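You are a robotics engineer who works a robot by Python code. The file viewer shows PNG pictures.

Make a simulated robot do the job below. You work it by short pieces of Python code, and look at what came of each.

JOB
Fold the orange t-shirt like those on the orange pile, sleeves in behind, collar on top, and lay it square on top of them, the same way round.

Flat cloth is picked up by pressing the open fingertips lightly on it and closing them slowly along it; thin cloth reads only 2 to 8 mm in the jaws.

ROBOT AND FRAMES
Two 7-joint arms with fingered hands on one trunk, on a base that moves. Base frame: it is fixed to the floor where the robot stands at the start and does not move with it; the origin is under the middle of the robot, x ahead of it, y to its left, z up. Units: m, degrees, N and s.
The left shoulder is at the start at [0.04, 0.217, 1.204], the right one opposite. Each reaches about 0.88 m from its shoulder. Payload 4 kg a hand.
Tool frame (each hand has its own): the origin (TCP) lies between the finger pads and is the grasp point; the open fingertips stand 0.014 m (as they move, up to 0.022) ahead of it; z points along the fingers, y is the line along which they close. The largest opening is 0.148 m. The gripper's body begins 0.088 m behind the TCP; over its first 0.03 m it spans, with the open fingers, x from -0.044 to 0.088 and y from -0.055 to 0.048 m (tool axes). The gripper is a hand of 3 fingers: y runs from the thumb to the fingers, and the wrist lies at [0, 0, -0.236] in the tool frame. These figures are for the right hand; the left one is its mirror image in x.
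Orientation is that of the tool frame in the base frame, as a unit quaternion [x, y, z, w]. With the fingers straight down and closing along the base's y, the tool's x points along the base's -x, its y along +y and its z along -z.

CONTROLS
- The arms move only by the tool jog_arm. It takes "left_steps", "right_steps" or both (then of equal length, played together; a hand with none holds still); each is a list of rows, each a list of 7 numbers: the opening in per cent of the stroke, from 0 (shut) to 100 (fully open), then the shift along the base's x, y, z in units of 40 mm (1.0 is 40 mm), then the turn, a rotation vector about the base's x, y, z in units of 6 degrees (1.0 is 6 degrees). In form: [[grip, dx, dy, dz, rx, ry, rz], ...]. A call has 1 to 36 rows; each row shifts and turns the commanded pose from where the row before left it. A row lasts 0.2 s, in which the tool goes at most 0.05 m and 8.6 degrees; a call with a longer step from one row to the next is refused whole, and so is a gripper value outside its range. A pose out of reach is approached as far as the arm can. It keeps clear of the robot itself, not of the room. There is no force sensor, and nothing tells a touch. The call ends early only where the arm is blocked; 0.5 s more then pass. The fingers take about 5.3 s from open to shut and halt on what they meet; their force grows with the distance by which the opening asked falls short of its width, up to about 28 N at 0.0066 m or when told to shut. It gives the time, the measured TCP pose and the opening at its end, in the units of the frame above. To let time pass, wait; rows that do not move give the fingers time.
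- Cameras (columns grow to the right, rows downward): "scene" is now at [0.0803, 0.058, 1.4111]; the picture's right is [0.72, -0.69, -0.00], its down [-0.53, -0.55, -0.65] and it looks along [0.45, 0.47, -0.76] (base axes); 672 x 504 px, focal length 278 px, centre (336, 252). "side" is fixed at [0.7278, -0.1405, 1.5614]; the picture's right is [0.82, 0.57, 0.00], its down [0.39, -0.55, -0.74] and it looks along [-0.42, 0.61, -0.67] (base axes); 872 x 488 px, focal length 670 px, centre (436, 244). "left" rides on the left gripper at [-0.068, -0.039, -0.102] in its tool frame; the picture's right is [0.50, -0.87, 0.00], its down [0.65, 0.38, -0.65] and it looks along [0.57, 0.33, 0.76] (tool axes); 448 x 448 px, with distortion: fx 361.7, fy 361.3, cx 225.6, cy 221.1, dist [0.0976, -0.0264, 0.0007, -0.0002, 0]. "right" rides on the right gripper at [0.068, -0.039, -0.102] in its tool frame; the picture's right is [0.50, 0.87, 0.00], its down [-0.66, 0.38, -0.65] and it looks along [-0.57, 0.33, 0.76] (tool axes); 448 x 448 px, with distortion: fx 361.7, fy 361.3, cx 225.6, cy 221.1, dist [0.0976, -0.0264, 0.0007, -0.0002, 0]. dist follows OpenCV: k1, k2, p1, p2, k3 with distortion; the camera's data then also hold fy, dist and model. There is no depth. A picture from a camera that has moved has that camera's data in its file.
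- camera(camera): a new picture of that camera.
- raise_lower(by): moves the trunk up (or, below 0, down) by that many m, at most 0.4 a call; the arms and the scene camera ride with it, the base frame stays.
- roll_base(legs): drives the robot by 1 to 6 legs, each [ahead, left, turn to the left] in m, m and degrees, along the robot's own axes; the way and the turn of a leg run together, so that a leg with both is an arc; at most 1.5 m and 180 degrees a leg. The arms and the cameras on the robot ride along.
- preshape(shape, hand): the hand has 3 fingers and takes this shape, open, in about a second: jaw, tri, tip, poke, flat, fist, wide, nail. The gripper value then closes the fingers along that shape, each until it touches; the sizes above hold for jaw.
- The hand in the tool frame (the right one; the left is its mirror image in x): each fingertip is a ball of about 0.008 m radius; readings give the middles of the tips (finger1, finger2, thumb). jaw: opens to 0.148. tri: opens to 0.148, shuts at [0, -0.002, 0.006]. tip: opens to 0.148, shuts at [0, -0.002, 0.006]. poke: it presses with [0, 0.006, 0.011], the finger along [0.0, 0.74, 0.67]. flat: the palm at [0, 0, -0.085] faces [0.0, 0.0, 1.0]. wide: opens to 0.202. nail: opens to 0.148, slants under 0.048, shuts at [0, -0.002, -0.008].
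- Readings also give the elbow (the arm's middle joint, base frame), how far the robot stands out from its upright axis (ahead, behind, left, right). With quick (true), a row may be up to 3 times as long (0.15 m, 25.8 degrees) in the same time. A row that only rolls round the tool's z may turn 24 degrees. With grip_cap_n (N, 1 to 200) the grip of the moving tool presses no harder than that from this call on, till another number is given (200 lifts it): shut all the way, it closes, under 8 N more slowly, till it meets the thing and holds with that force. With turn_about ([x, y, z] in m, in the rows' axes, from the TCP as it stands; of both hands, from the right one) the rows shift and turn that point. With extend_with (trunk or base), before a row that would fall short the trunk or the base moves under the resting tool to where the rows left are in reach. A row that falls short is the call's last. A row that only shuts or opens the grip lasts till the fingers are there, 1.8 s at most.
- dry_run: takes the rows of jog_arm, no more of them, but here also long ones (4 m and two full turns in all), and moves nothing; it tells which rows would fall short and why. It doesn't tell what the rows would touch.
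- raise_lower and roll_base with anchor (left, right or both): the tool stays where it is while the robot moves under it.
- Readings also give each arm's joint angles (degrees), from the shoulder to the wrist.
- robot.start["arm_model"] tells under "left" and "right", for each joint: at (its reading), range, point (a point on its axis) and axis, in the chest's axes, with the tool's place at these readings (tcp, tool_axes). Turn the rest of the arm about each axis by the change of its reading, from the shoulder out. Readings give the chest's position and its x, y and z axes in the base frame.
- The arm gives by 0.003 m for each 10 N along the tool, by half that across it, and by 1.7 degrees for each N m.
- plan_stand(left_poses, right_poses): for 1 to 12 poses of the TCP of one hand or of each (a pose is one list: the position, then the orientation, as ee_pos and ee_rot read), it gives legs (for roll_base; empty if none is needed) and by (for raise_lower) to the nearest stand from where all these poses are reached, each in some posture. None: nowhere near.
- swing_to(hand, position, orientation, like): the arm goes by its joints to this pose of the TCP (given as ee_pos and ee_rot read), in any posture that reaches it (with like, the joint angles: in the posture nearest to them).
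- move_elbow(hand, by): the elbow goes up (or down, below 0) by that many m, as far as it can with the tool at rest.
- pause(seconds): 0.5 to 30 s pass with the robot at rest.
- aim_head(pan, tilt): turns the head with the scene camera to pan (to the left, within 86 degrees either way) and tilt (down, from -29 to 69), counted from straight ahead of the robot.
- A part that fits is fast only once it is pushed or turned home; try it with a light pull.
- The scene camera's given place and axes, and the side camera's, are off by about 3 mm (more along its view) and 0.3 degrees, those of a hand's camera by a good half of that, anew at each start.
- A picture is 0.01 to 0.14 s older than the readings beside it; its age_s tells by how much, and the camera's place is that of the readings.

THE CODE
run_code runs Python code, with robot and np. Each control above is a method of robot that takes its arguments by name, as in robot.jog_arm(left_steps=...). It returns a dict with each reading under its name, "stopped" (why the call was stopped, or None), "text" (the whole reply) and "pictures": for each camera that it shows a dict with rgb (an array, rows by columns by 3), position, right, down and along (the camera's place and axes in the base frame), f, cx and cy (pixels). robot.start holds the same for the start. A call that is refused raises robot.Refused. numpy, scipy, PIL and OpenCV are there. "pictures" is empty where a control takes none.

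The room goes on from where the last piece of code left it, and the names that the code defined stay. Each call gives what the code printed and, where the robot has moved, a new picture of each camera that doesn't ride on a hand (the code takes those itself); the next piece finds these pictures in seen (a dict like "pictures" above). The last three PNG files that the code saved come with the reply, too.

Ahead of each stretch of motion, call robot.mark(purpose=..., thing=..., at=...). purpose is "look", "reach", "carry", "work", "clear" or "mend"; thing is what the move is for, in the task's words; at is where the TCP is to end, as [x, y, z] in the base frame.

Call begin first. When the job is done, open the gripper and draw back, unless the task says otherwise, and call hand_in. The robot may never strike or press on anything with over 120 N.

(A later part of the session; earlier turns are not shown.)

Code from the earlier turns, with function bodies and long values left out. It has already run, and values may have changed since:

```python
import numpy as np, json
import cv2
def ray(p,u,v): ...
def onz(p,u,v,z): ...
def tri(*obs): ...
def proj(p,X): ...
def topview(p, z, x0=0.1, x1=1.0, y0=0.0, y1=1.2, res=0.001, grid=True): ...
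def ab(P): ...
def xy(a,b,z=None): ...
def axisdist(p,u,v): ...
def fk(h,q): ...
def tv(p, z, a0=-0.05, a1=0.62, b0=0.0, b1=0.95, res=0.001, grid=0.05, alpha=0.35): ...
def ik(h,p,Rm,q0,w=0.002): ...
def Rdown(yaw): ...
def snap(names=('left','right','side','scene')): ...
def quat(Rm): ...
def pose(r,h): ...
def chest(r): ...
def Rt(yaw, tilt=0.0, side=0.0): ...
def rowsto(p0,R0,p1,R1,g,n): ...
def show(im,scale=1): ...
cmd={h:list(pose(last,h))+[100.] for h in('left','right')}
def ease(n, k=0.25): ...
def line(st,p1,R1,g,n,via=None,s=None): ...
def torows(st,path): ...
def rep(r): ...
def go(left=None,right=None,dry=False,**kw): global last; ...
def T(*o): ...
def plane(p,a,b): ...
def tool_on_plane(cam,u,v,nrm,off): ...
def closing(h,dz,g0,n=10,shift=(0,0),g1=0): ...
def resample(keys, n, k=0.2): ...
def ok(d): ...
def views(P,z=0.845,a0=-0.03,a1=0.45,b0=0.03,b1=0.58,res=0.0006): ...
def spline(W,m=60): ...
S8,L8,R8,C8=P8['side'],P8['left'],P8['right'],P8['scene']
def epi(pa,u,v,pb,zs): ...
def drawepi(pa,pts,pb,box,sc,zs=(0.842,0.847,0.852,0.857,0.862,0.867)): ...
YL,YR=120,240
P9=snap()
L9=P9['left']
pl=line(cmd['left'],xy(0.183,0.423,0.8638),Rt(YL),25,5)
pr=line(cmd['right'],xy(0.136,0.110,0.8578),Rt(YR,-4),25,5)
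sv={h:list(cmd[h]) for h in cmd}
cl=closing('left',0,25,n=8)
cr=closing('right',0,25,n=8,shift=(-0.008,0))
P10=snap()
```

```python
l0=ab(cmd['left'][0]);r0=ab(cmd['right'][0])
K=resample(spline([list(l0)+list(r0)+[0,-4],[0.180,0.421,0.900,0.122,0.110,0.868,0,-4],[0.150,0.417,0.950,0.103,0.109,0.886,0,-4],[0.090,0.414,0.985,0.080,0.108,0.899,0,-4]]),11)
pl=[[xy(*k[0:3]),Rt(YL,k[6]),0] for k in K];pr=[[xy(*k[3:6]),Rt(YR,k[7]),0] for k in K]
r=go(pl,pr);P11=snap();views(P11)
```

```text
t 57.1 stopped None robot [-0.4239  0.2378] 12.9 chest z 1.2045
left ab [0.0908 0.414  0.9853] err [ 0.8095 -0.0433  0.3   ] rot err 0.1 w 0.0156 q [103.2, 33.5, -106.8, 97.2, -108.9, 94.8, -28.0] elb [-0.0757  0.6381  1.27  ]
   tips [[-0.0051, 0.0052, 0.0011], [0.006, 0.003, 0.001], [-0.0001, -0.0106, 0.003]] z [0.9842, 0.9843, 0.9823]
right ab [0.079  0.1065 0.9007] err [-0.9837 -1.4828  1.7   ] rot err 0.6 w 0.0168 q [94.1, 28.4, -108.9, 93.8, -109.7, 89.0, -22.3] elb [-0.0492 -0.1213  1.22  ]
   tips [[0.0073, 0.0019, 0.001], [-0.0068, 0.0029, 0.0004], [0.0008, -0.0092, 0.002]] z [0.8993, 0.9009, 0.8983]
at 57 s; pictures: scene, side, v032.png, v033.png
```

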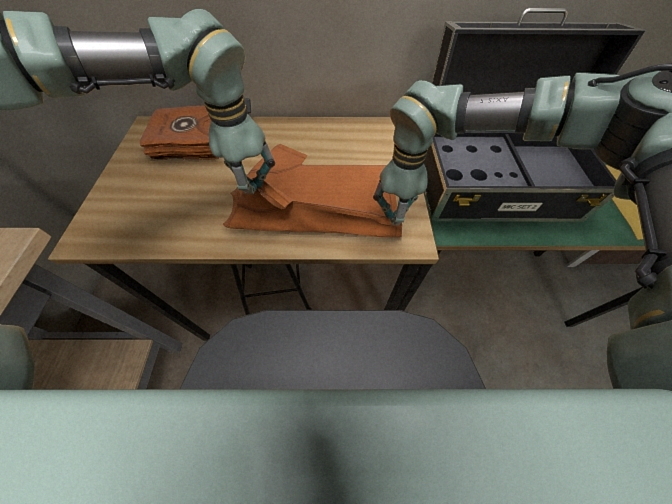

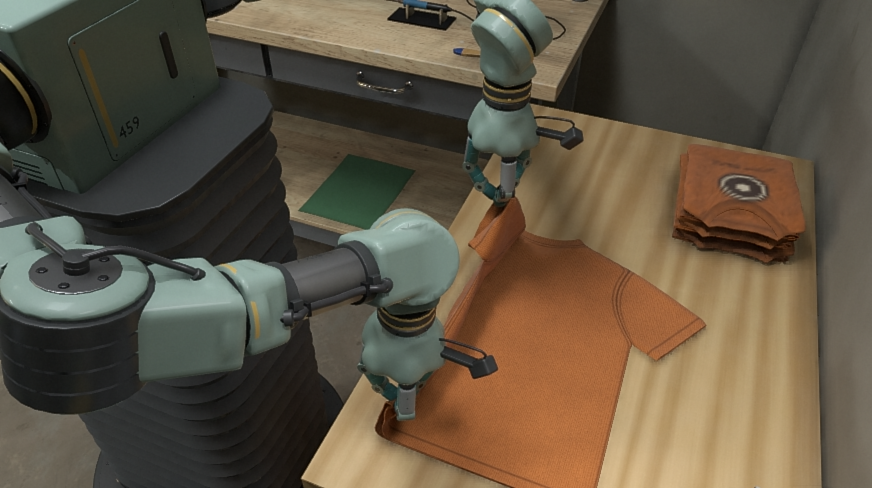

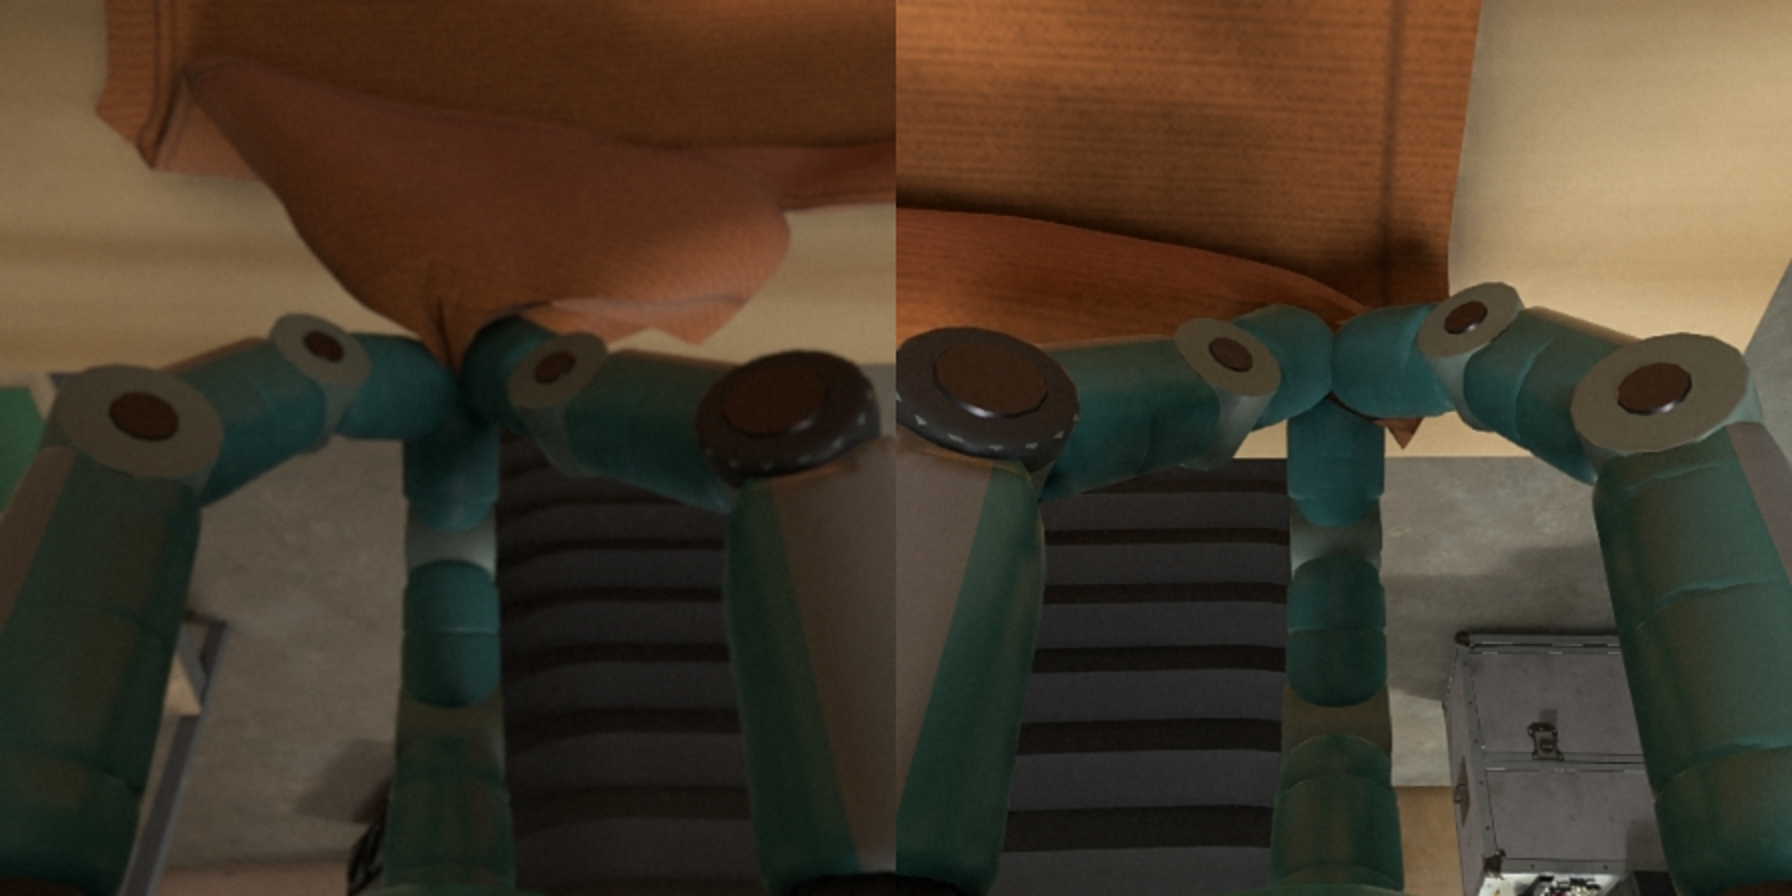

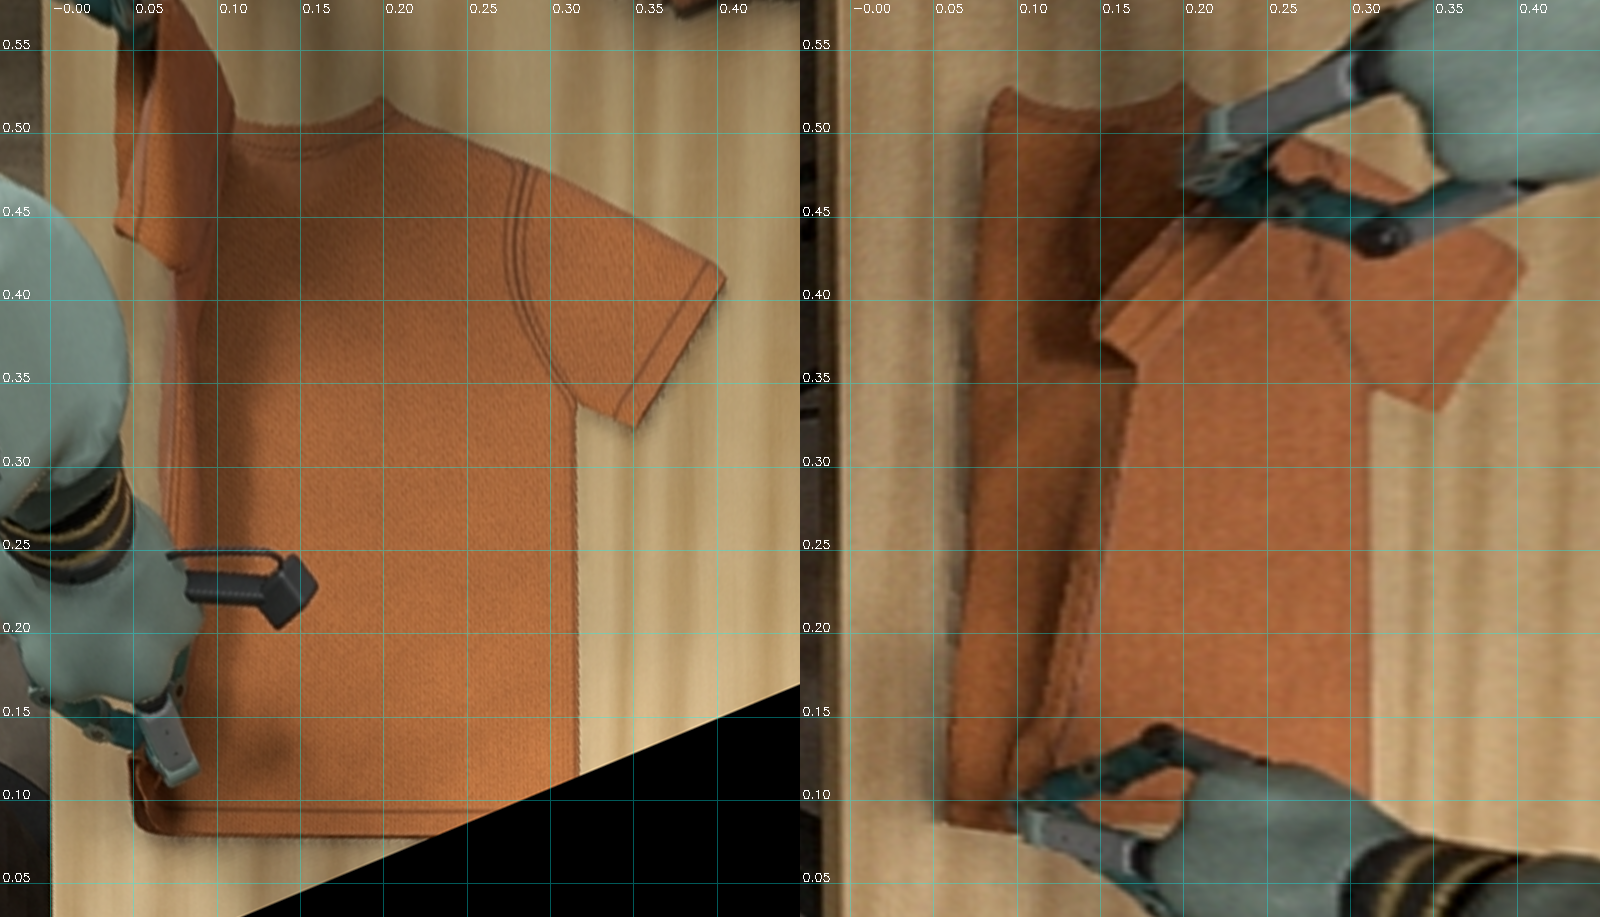

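```python
l0=ab(cmd['left'][0]);r0=ab(cmd['right'][0])
K1=resample(spline([list(l0)+list(r0)+[0,-4],[0.070,0.416,0.997,0.080,0.108,0.899,0,-4],[0.048,0.418,1.002,0.080,0.108,0.899,0,-4]]),4)
K2=resample(spline([K1[-1],[0.105,0.418,0.975,0.092,0.108,0.893,-4,-10],[0.152,0.418,0.925,0.105,0.108,0.880,-9,-17],[0.178,0.418,0.882,0.113,0.108,0.867,-12,-22]]),12)
K=np.vstack([K1,K2])
pl=[[xy(*k[0:3]),Rt(YL,k[6]),0] for k in K];pr=[[xy(*k[3:6]),Rt(YR,k[7]),0] for k in K]
d=go(pl,pr,dry=True)
if ok(d):
    robot.mark(purpose='mend',thing="lay the t-shirt's near side down at the pile's width",at=pl[-1][0].tolist())
    r=go(pl,pr);P12=snap();views(P12)
```

```text
left_steps 16 max step 0.01778369539931952 1.3255312124337006
right_steps 16 max step 0.005370141169499031 1.8307014749130714
every row is in reach
left fingertips at the last pose, as now bent (base frame): [[0.461, 0.546, 0.881], [0.454, 0.537, 0.883], [0.467, 0.531, 0.878]]
right fingertips at the last pose, as now bent (base frame): [[0.468, 0.215, 0.866], [0.455, 0.219, 0.87], [0.464, 0.228, 0.865]]
t 61.5 stopped None robot [-0.4239  0.2378] 12.9 chest z 1.2045
left ab [0.1788 0.4182 0.8817] err [ 0.7656  0.1676 -0.3   ] rot err 0.3 w 0.0156 q [89.1, 14.3, -112.2, 46.1, -99.9, 100.4, -63.0] elb [-0.0281  0.5243  1.189 ]
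   tips [[-0.0051, 0.0052, 0.0011], [0.006, 0.003, 0.001], [-0.0001, -0.0106, 0.003]] z [0.8802, 0.8821, 0.8777]
right ab [0.112  0.106  0.8686] err [-1.02   -1.9727  1.6   ] rot err 0.0 w 0.0168 q [88.5, 15.2, -113.6, 56.9, -96.4, 104.3, -55.5] elb [-0.0243 -0.0407  1.184 ]
   tips [[0.0073, 0.0019, 0.001], [-0.0068, 0.0029, 0.0004], [0.0008, -0.0092, 0.002]] z [0.8657, 0.871, 0.8648]
at 62 s; pictures: scene, side, v034.png, v035.png
```

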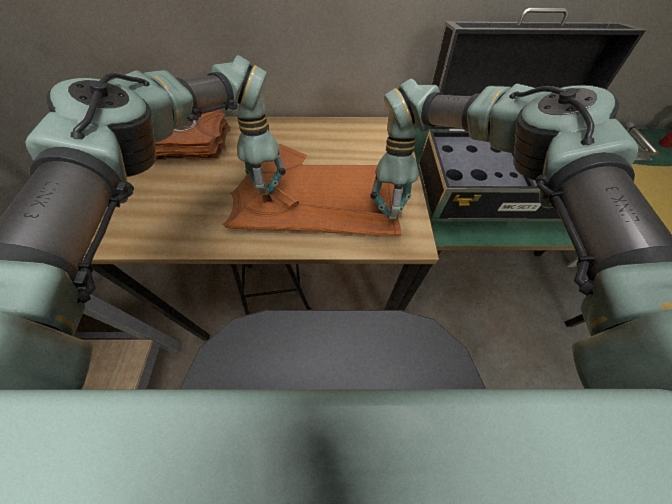

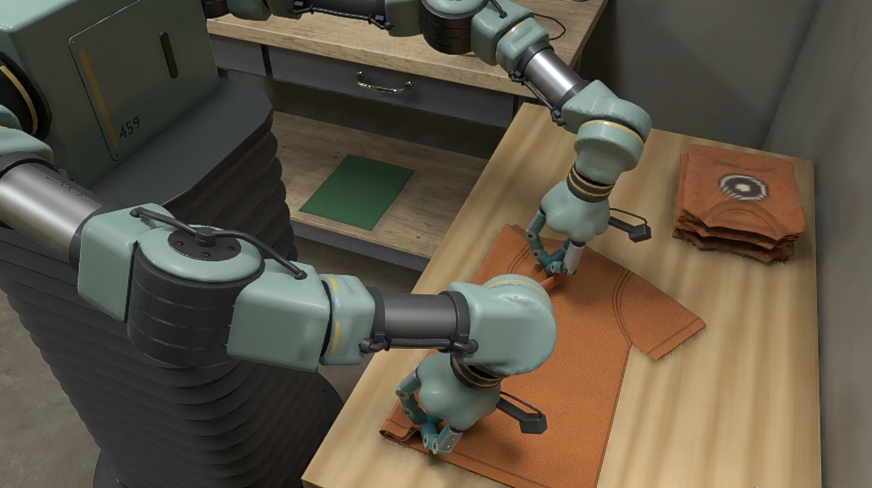

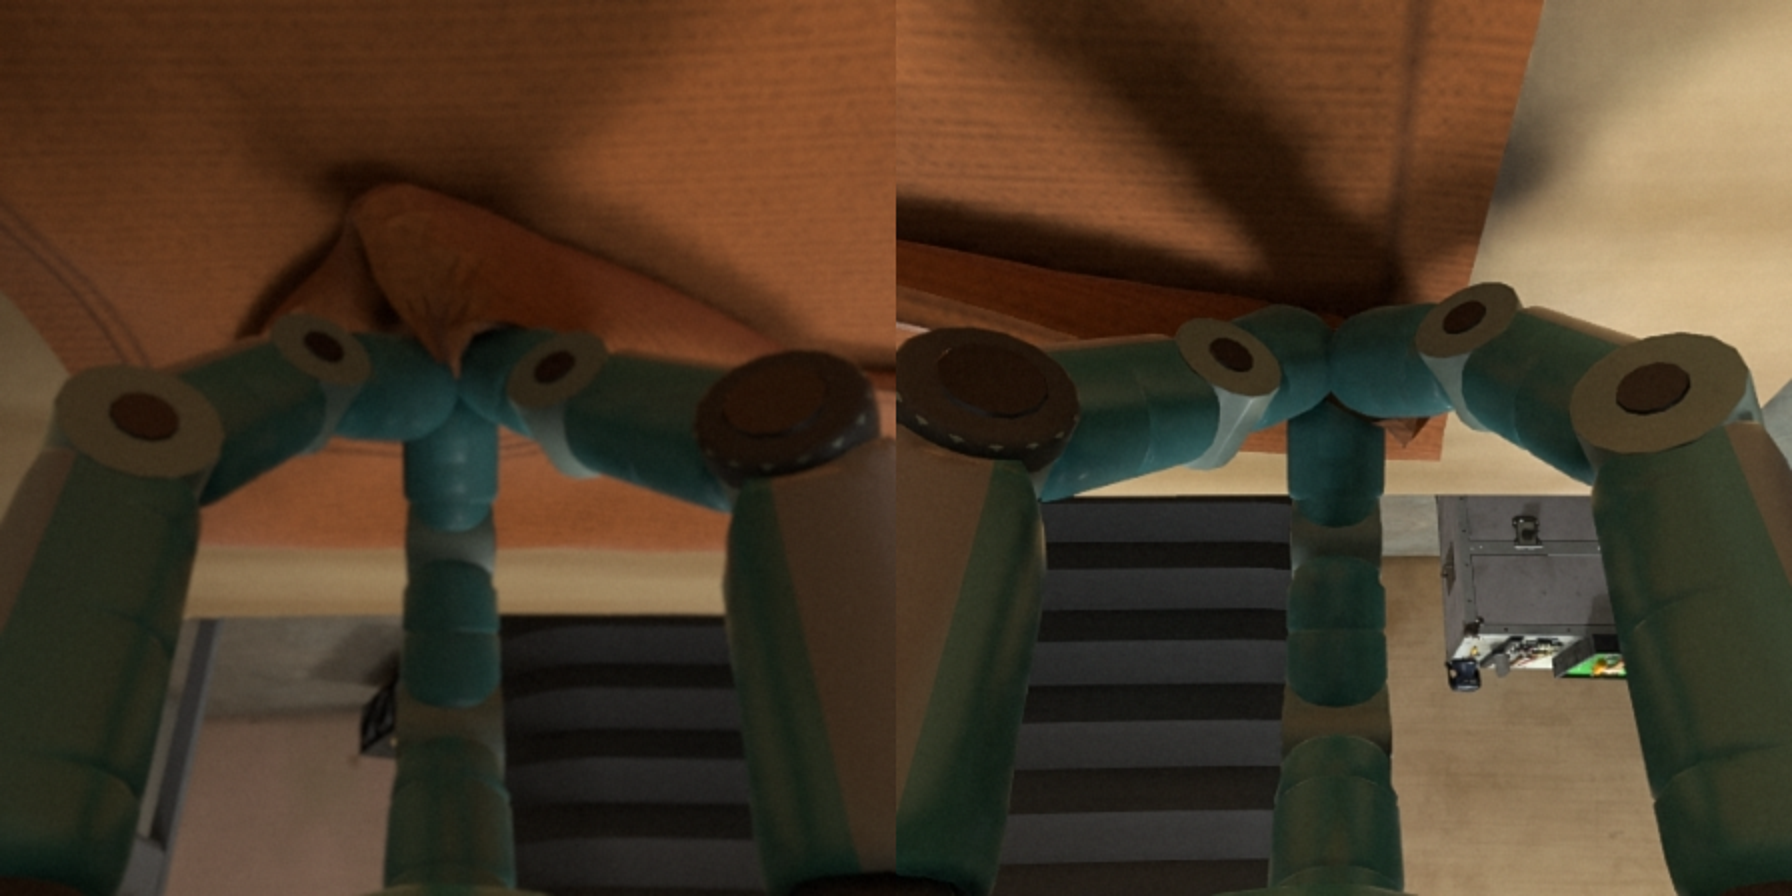

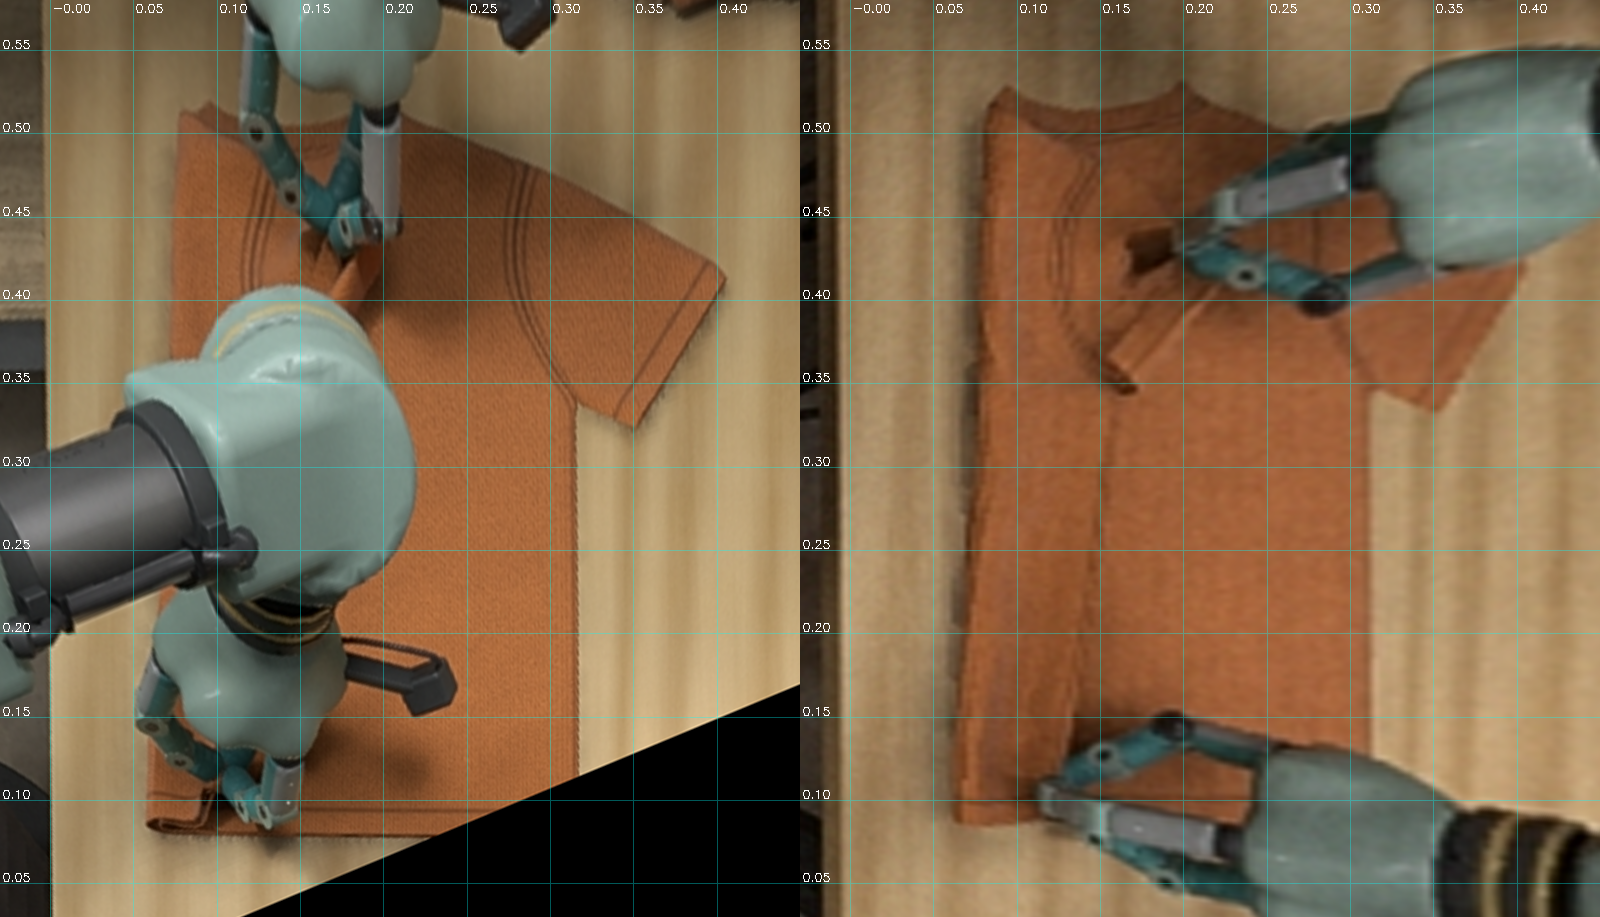

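```python
l0=ab(cmd['left'][0]);r0=ab(cmd['right'][0])
K=resample(spline([list(l0)+list(r0)+[-12,-22],[0.150,0.420,0.935,0.104,0.109,0.880,-8,-17],[0.085,0.423,0.988,0.088,0.110,0.895,0,-10],[0.020,0.426,0.985,0.078,0.111,0.900,8,-6]]),13)
pl=[[xy(*k[0:3]),Rt(YL,k[6]),0] for k in K];pr=[[xy(*k[3:6]),Rt(YR,k[7]),0] for k in K]
d=go(pl,pr,dry=True)
if ok(d):
    r=go(pl,pr);P13=snap();views(P13)
```

```text
left_steps 13 max step 0.019020987207671626 2.338389900842292
right_steps 13 max step 0.005118226629310155 1.6336762118969619
every row is in reach
left fingertips at the last pose, as now bent (base frame): [[0.305, 0.52, 0.984], [0.298, 0.511, 0.983], [0.312, 0.505, 0.983]]
right fingertips at the last pose, as now bent (base frame): [[0.433, 0.211, 0.9], [0.42, 0.214, 0.901], [0.43, 0.223, 0.899]]
t 69.5 stopped None robot [-0.4239  0.2378] 12.9 chest z 1.2045
left ab [0.0207 0.4266 0.9851] err [0.6906 0.6088 0.1   ] rot err 0.3 w 0.0156 q [105.2, 42.3, -106.9, 122.0, -119.3, 91.9, -8.9] elb [-0.1084  0.6853  1.273 ]
   tips [[-0.0051, 0.0052, 0.0011], [0.0049, 0.0024, 0.0011], [-0.0001, -0.0106, 0.003]] z [0.9843, 0.9833, 0.9829]
right ab [0.0767 0.1091 0.9012] err [-1.2889 -1.9282  1.2   ] rot err 0.5 w 0.0168 q [94.2, 27.5, -109.3, 92.0, -107.6, 90.0, -24.4] elb [-0.0459 -0.1158  1.22  ]
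   tips [[0.0073, 0.0019, 0.001], [-0.0068, 0.0029, 0.0004], [0.0008, -0.0092, 0.002]] z [0.8996, 0.9016, 0.8986]
at 70 s; pictures: scene, side, v036.png, v037.png
```

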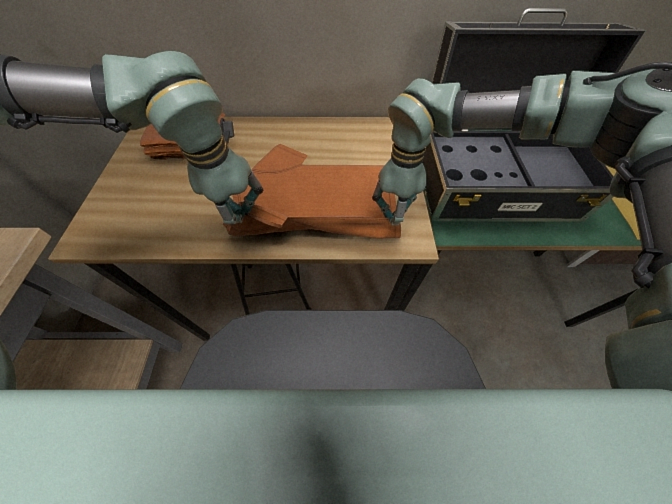

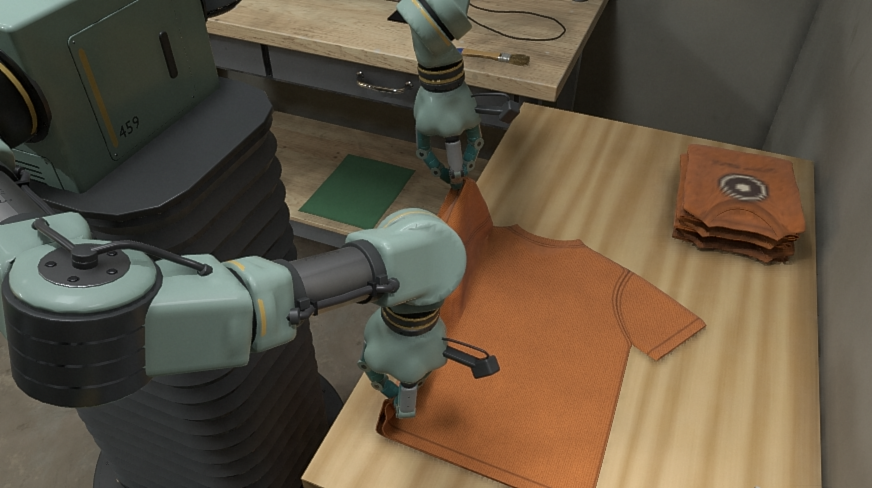

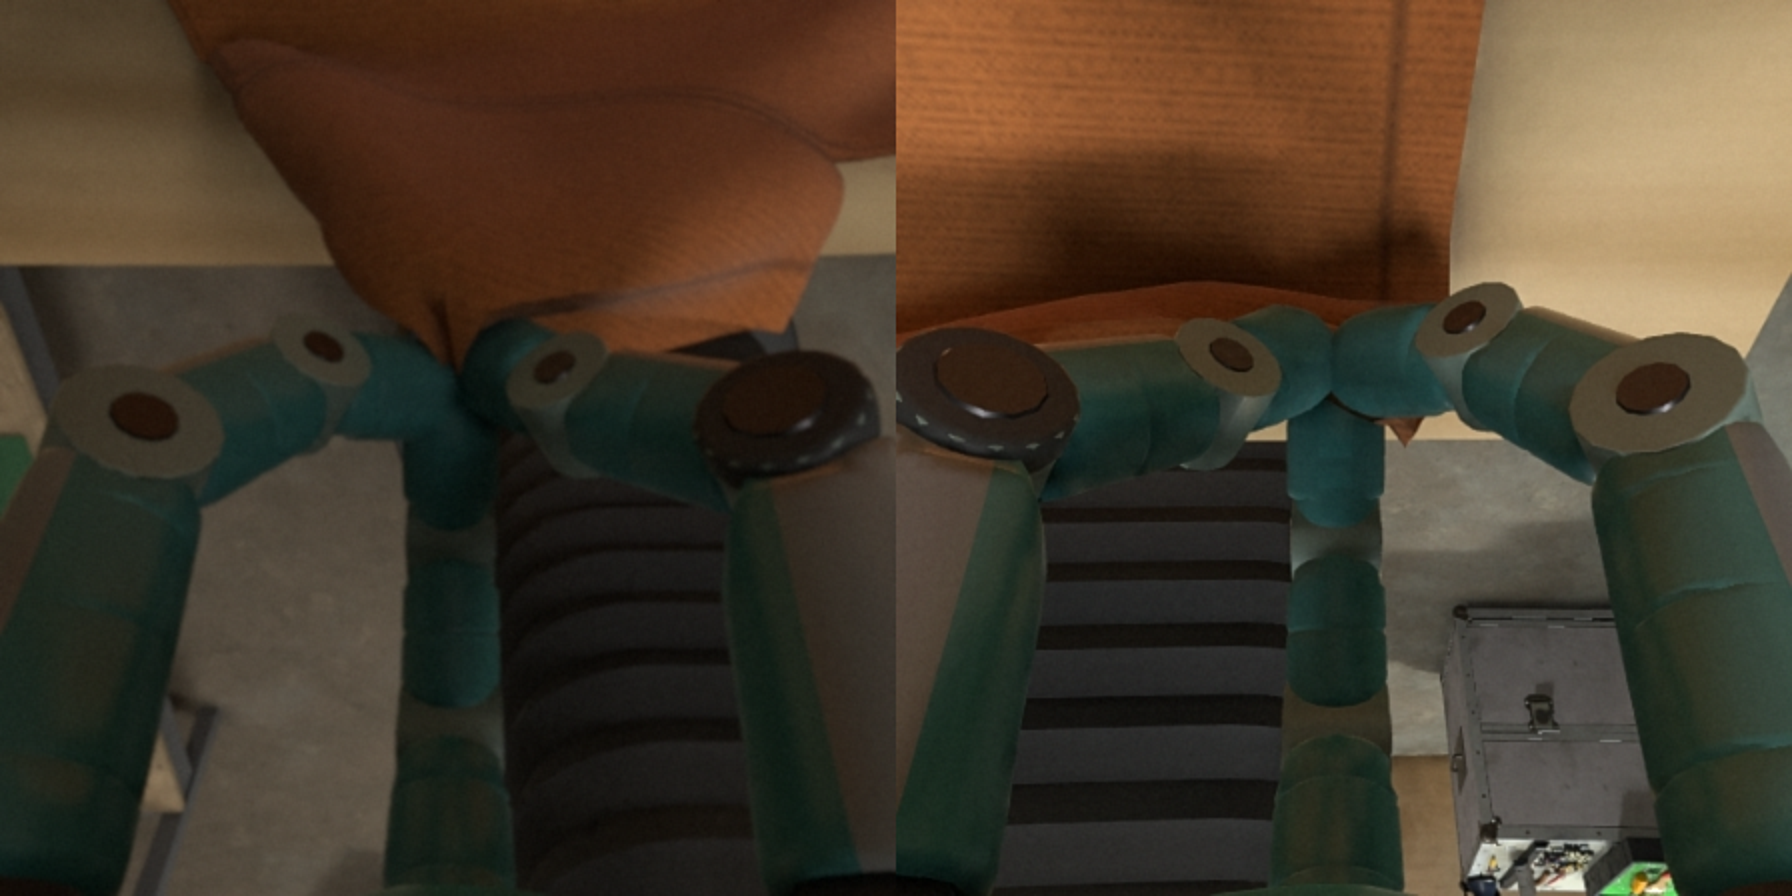

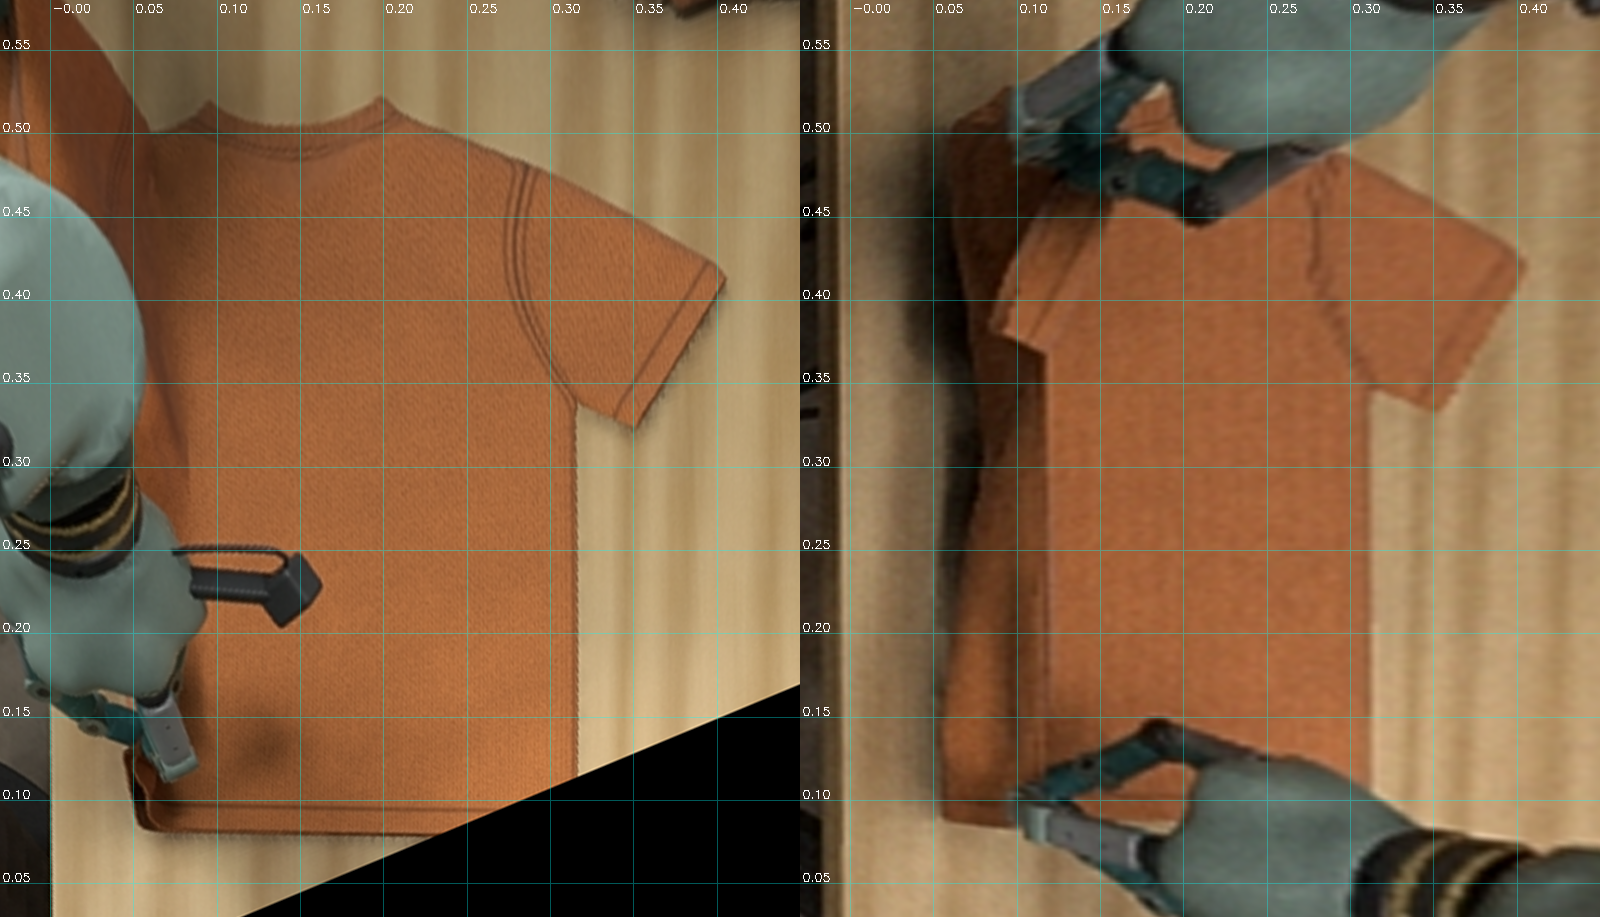

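```python
l0=ab(cmd['left'][0]);r0=ab(cmd['right'][0])
K=resample(spline([list(l0)+list(r0)+[8,-6],[0.042,0.420,0.962,0.080,0.110,0.896,4,-7],[0.085,0.417,0.943,0.092,0.109,0.890,-3,-12],[0.125,0.417,0.912,0.106,0.108,0.879,-11,-18],[0.151,0.417,0.881,0.117,0.108,0.867,-18,-22]]),13)
pl=[[xy(*k[0:3]),Rt(YL,k[6]),0] for k in K];pr=[[xy(*k[3:6]),Rt(YR,k[7]),0] for k in K]
d=go(pl,pr,dry=True)
if ok(d):
    robot.mark(purpose='mend',thing="lay the t-shirt's near side down at the pile's width",at=pl[-1][0].tolist())
    r=go(pl,pr);P14=snap();views(P14)
```

```text
left_steps 13 max step 0.015355446808144586 2.6405563559906806
right_steps 13 max step 0.006122590582461574 1.873698757128389
every row is in reach
left fingertips at the last pose, as now bent (base frame): [[0.434, 0.539, 0.88], [0.429, 0.531, 0.882], [0.44, 0.524, 0.877]]
right fingertips at the last pose, as now bent (base frame): [[0.472, 0.216, 0.866], [0.459, 0.219, 0.87], [0.468, 0.228, 0.865]]
t 73.3 stopped None robot [-0.4239  0.2378] 12.9 chest z 1.2045
left ab [0.1518 0.4173 0.881 ] err [0.7595 0.3476 0.    ] rot err 0.4 w 0.0156 q [89.4, 14.2, -114.7, 47.2, -97.8, 105.3, -65.1] elb [-0.0281  0.5243  1.189 ]
   tips [[-0.0051, 0.0052, 0.0011], [0.0061, 0.0035, 0.0004], [-0.0001, -0.0106, 0.003]] z [0.8794, 0.8828, 0.8765]
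right ab [0.1162 0.1062 0.8682] err [-0.7794 -1.7788  1.2   ] rot err 0.4 w 0.0168 q [88.4, 14.2, -114.2, 54.5, -95.8, 104.9, -57.5] elb [-0.024  -0.0347  1.183 ]
   tips [[0.0073, 0.0019, 0.001], [-0.0068, 0.0029, 0.0004], [0.0008, -0.0092, 0.002]] z [0.8652, 0.8706, 0.8644]
at 74 s; pictures: scene, side, v038.png, v039.png
```

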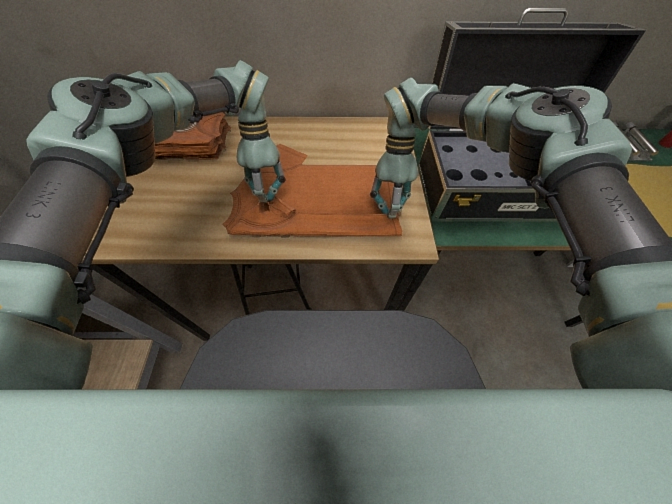

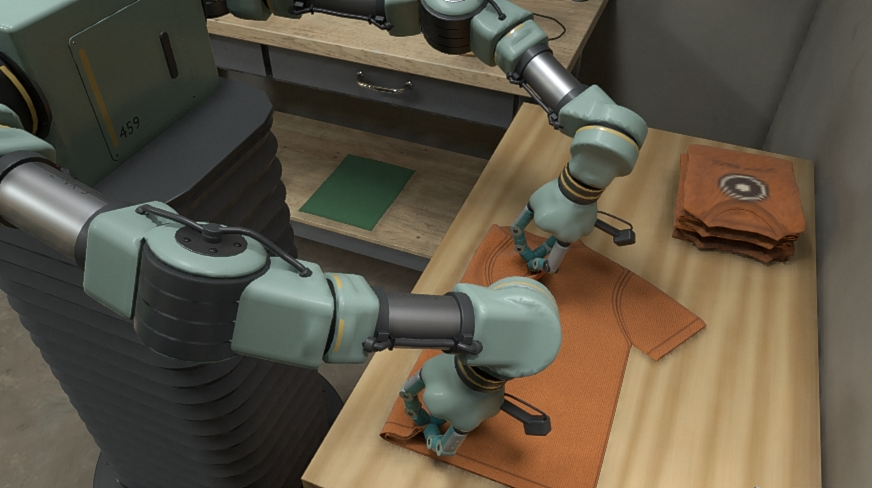

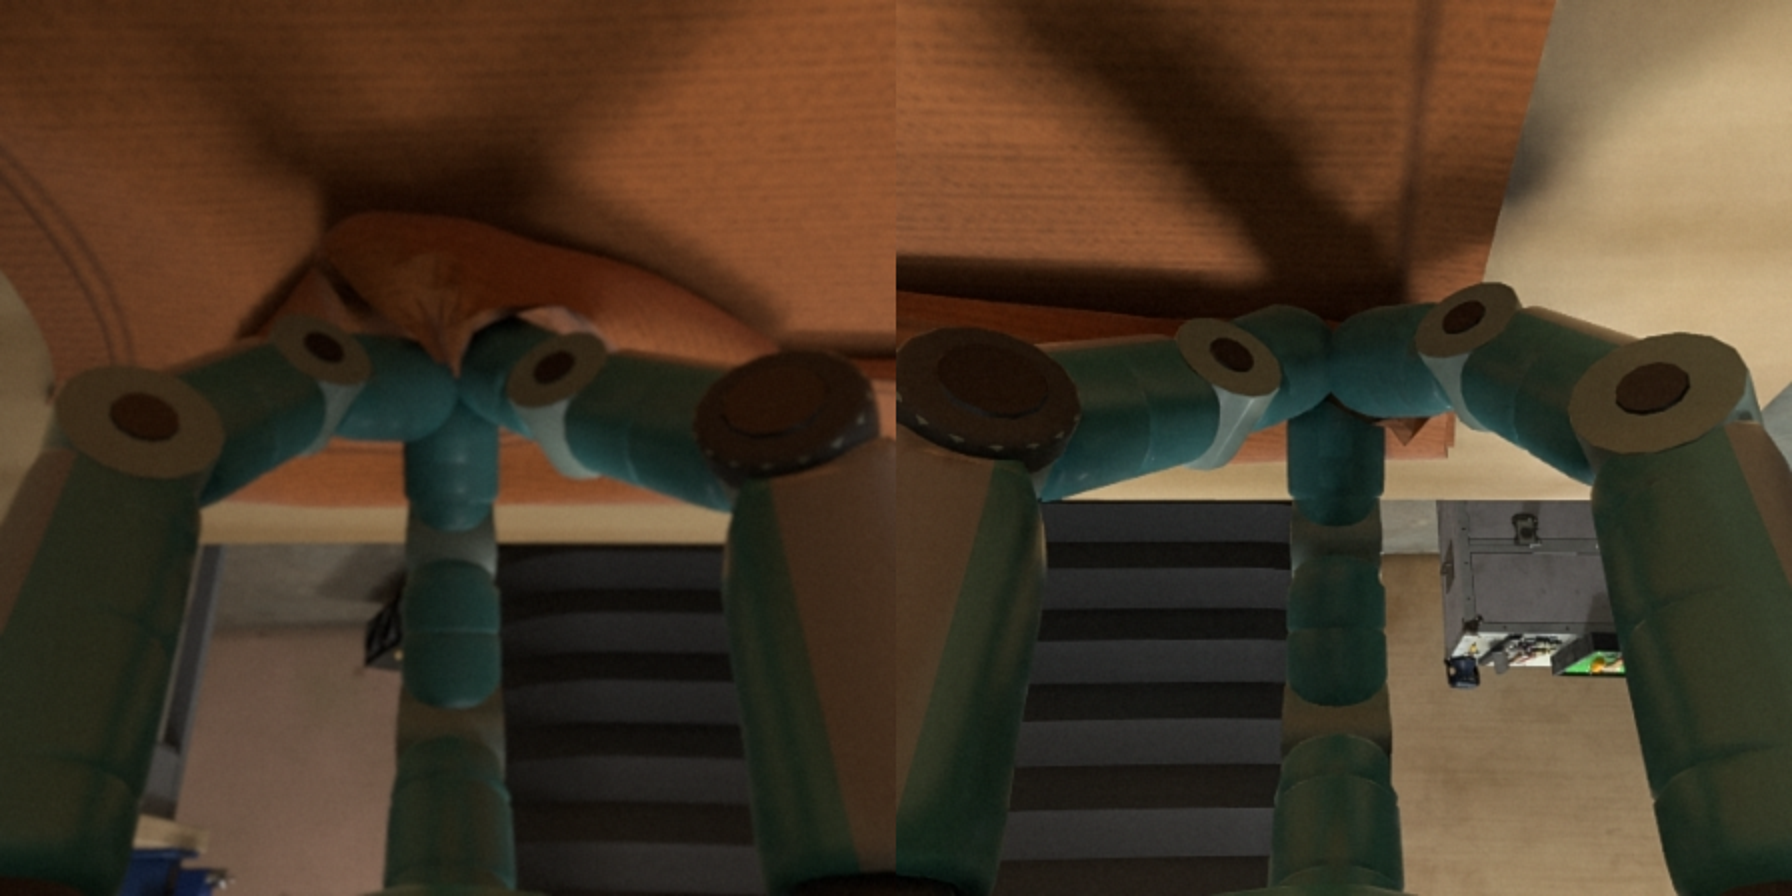

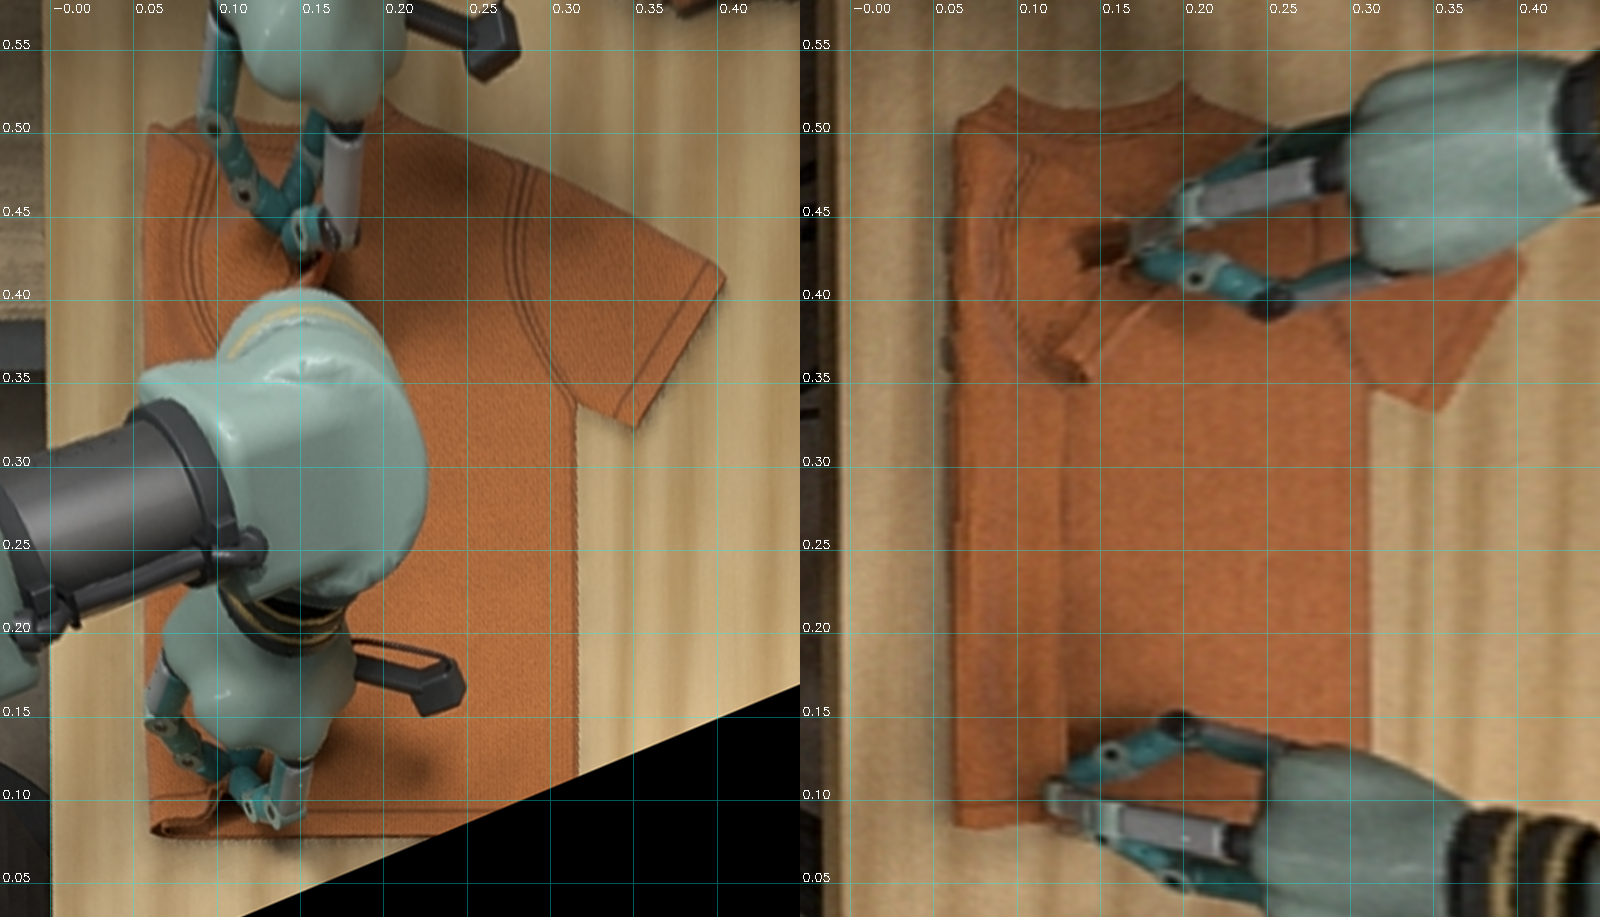

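```python
l0=ab(cmd['left'][0]);r0=ab(cmd['right'][0])
seq=[(0.002,0.001,0,8),(0.005,0.002,0,16),(0.008,0.003,0,24),(0.009,0.004,0,24),(0.010,0.005,0,24),(0.011,0.006,0,24),(0.014,0.010,0.1,24),(0.019,0.018,0.3,24),(0.026,0.030,0.6,24),(0.032,0.040,0.9,24),(0.035,0.044,1,24)]
pl=[[xy(l0[0]+da,l0[1],l0[2]+dz),Rt(YL,-18+18*t),g] for da,dz,t,g in seq]
pr=[[xy(r0[0]+da*(0.3+0.7*t),r0[1],r0[2]+dz*1.15),Rt(YR,-22+22*t),g] for da,dz,t,g in seq]
d=go(pl,pr,dry=True)
if ok(d):
    robot.mark(purpose='clear',thing="t-shirt's near side",at=pl[-1][0].tolist())
    r=go(pl,pr);P15=snap();views(P15)
```

```text
left_steps 11 max step 0.013892443989449816 5.400000000000002
right_steps 11 max step 0.016491843438500138 6.6000000000000005
every row is in reach
left fingertips at the last pose, as now bent (base frame): [[0.469, 0.546, 0.924], [0.462, 0.537, 0.924], [0.475, 0.532, 0.922]]
right fingertips at the last pose, as now bent (base frame): [[0.507, 0.224, 0.918], [0.493, 0.227, 0.918], [0.503, 0.236, 0.917]]
t 76.4 stopped None robot [-0.4239  0.2378] 12.9 chest z 1.2045
left ab [0.1862 0.4171 0.9253] err [0.2194 0.1431 0.3   ] rot err 0.3 w 0.0372 q [95.6, 22.4, -110.3, 67.0, -104.7, 90.0, -45.0] elb [-0.0416  0.5743  1.229 ]
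   tips [[-0.0235, 0.0134, 0.0061], [0.0235, 0.0134, 0.0067], [0.0005, -0.0264, 0.0059]] z [0.9192, 0.9187, 0.9193]
right ab [0.1516 0.106  0.9187] err [-0.3975 -1.9812  1.1   ] rot err 0.3 w 0.0344 q [95.8, 23.4, -109.8, 78.5, -106.9, 88.1, -32.5] elb [-0.0376 -0.0921  1.23  ]
   tips [[0.0229, 0.0127, 0.0056], [-0.0216, 0.0131, 0.0061], [0.0005, -0.0268, 0.0067]] z [0.913, 0.9127, 0.9119]
at 76 s; pictures: scene, side, v040.png, v041.png
```

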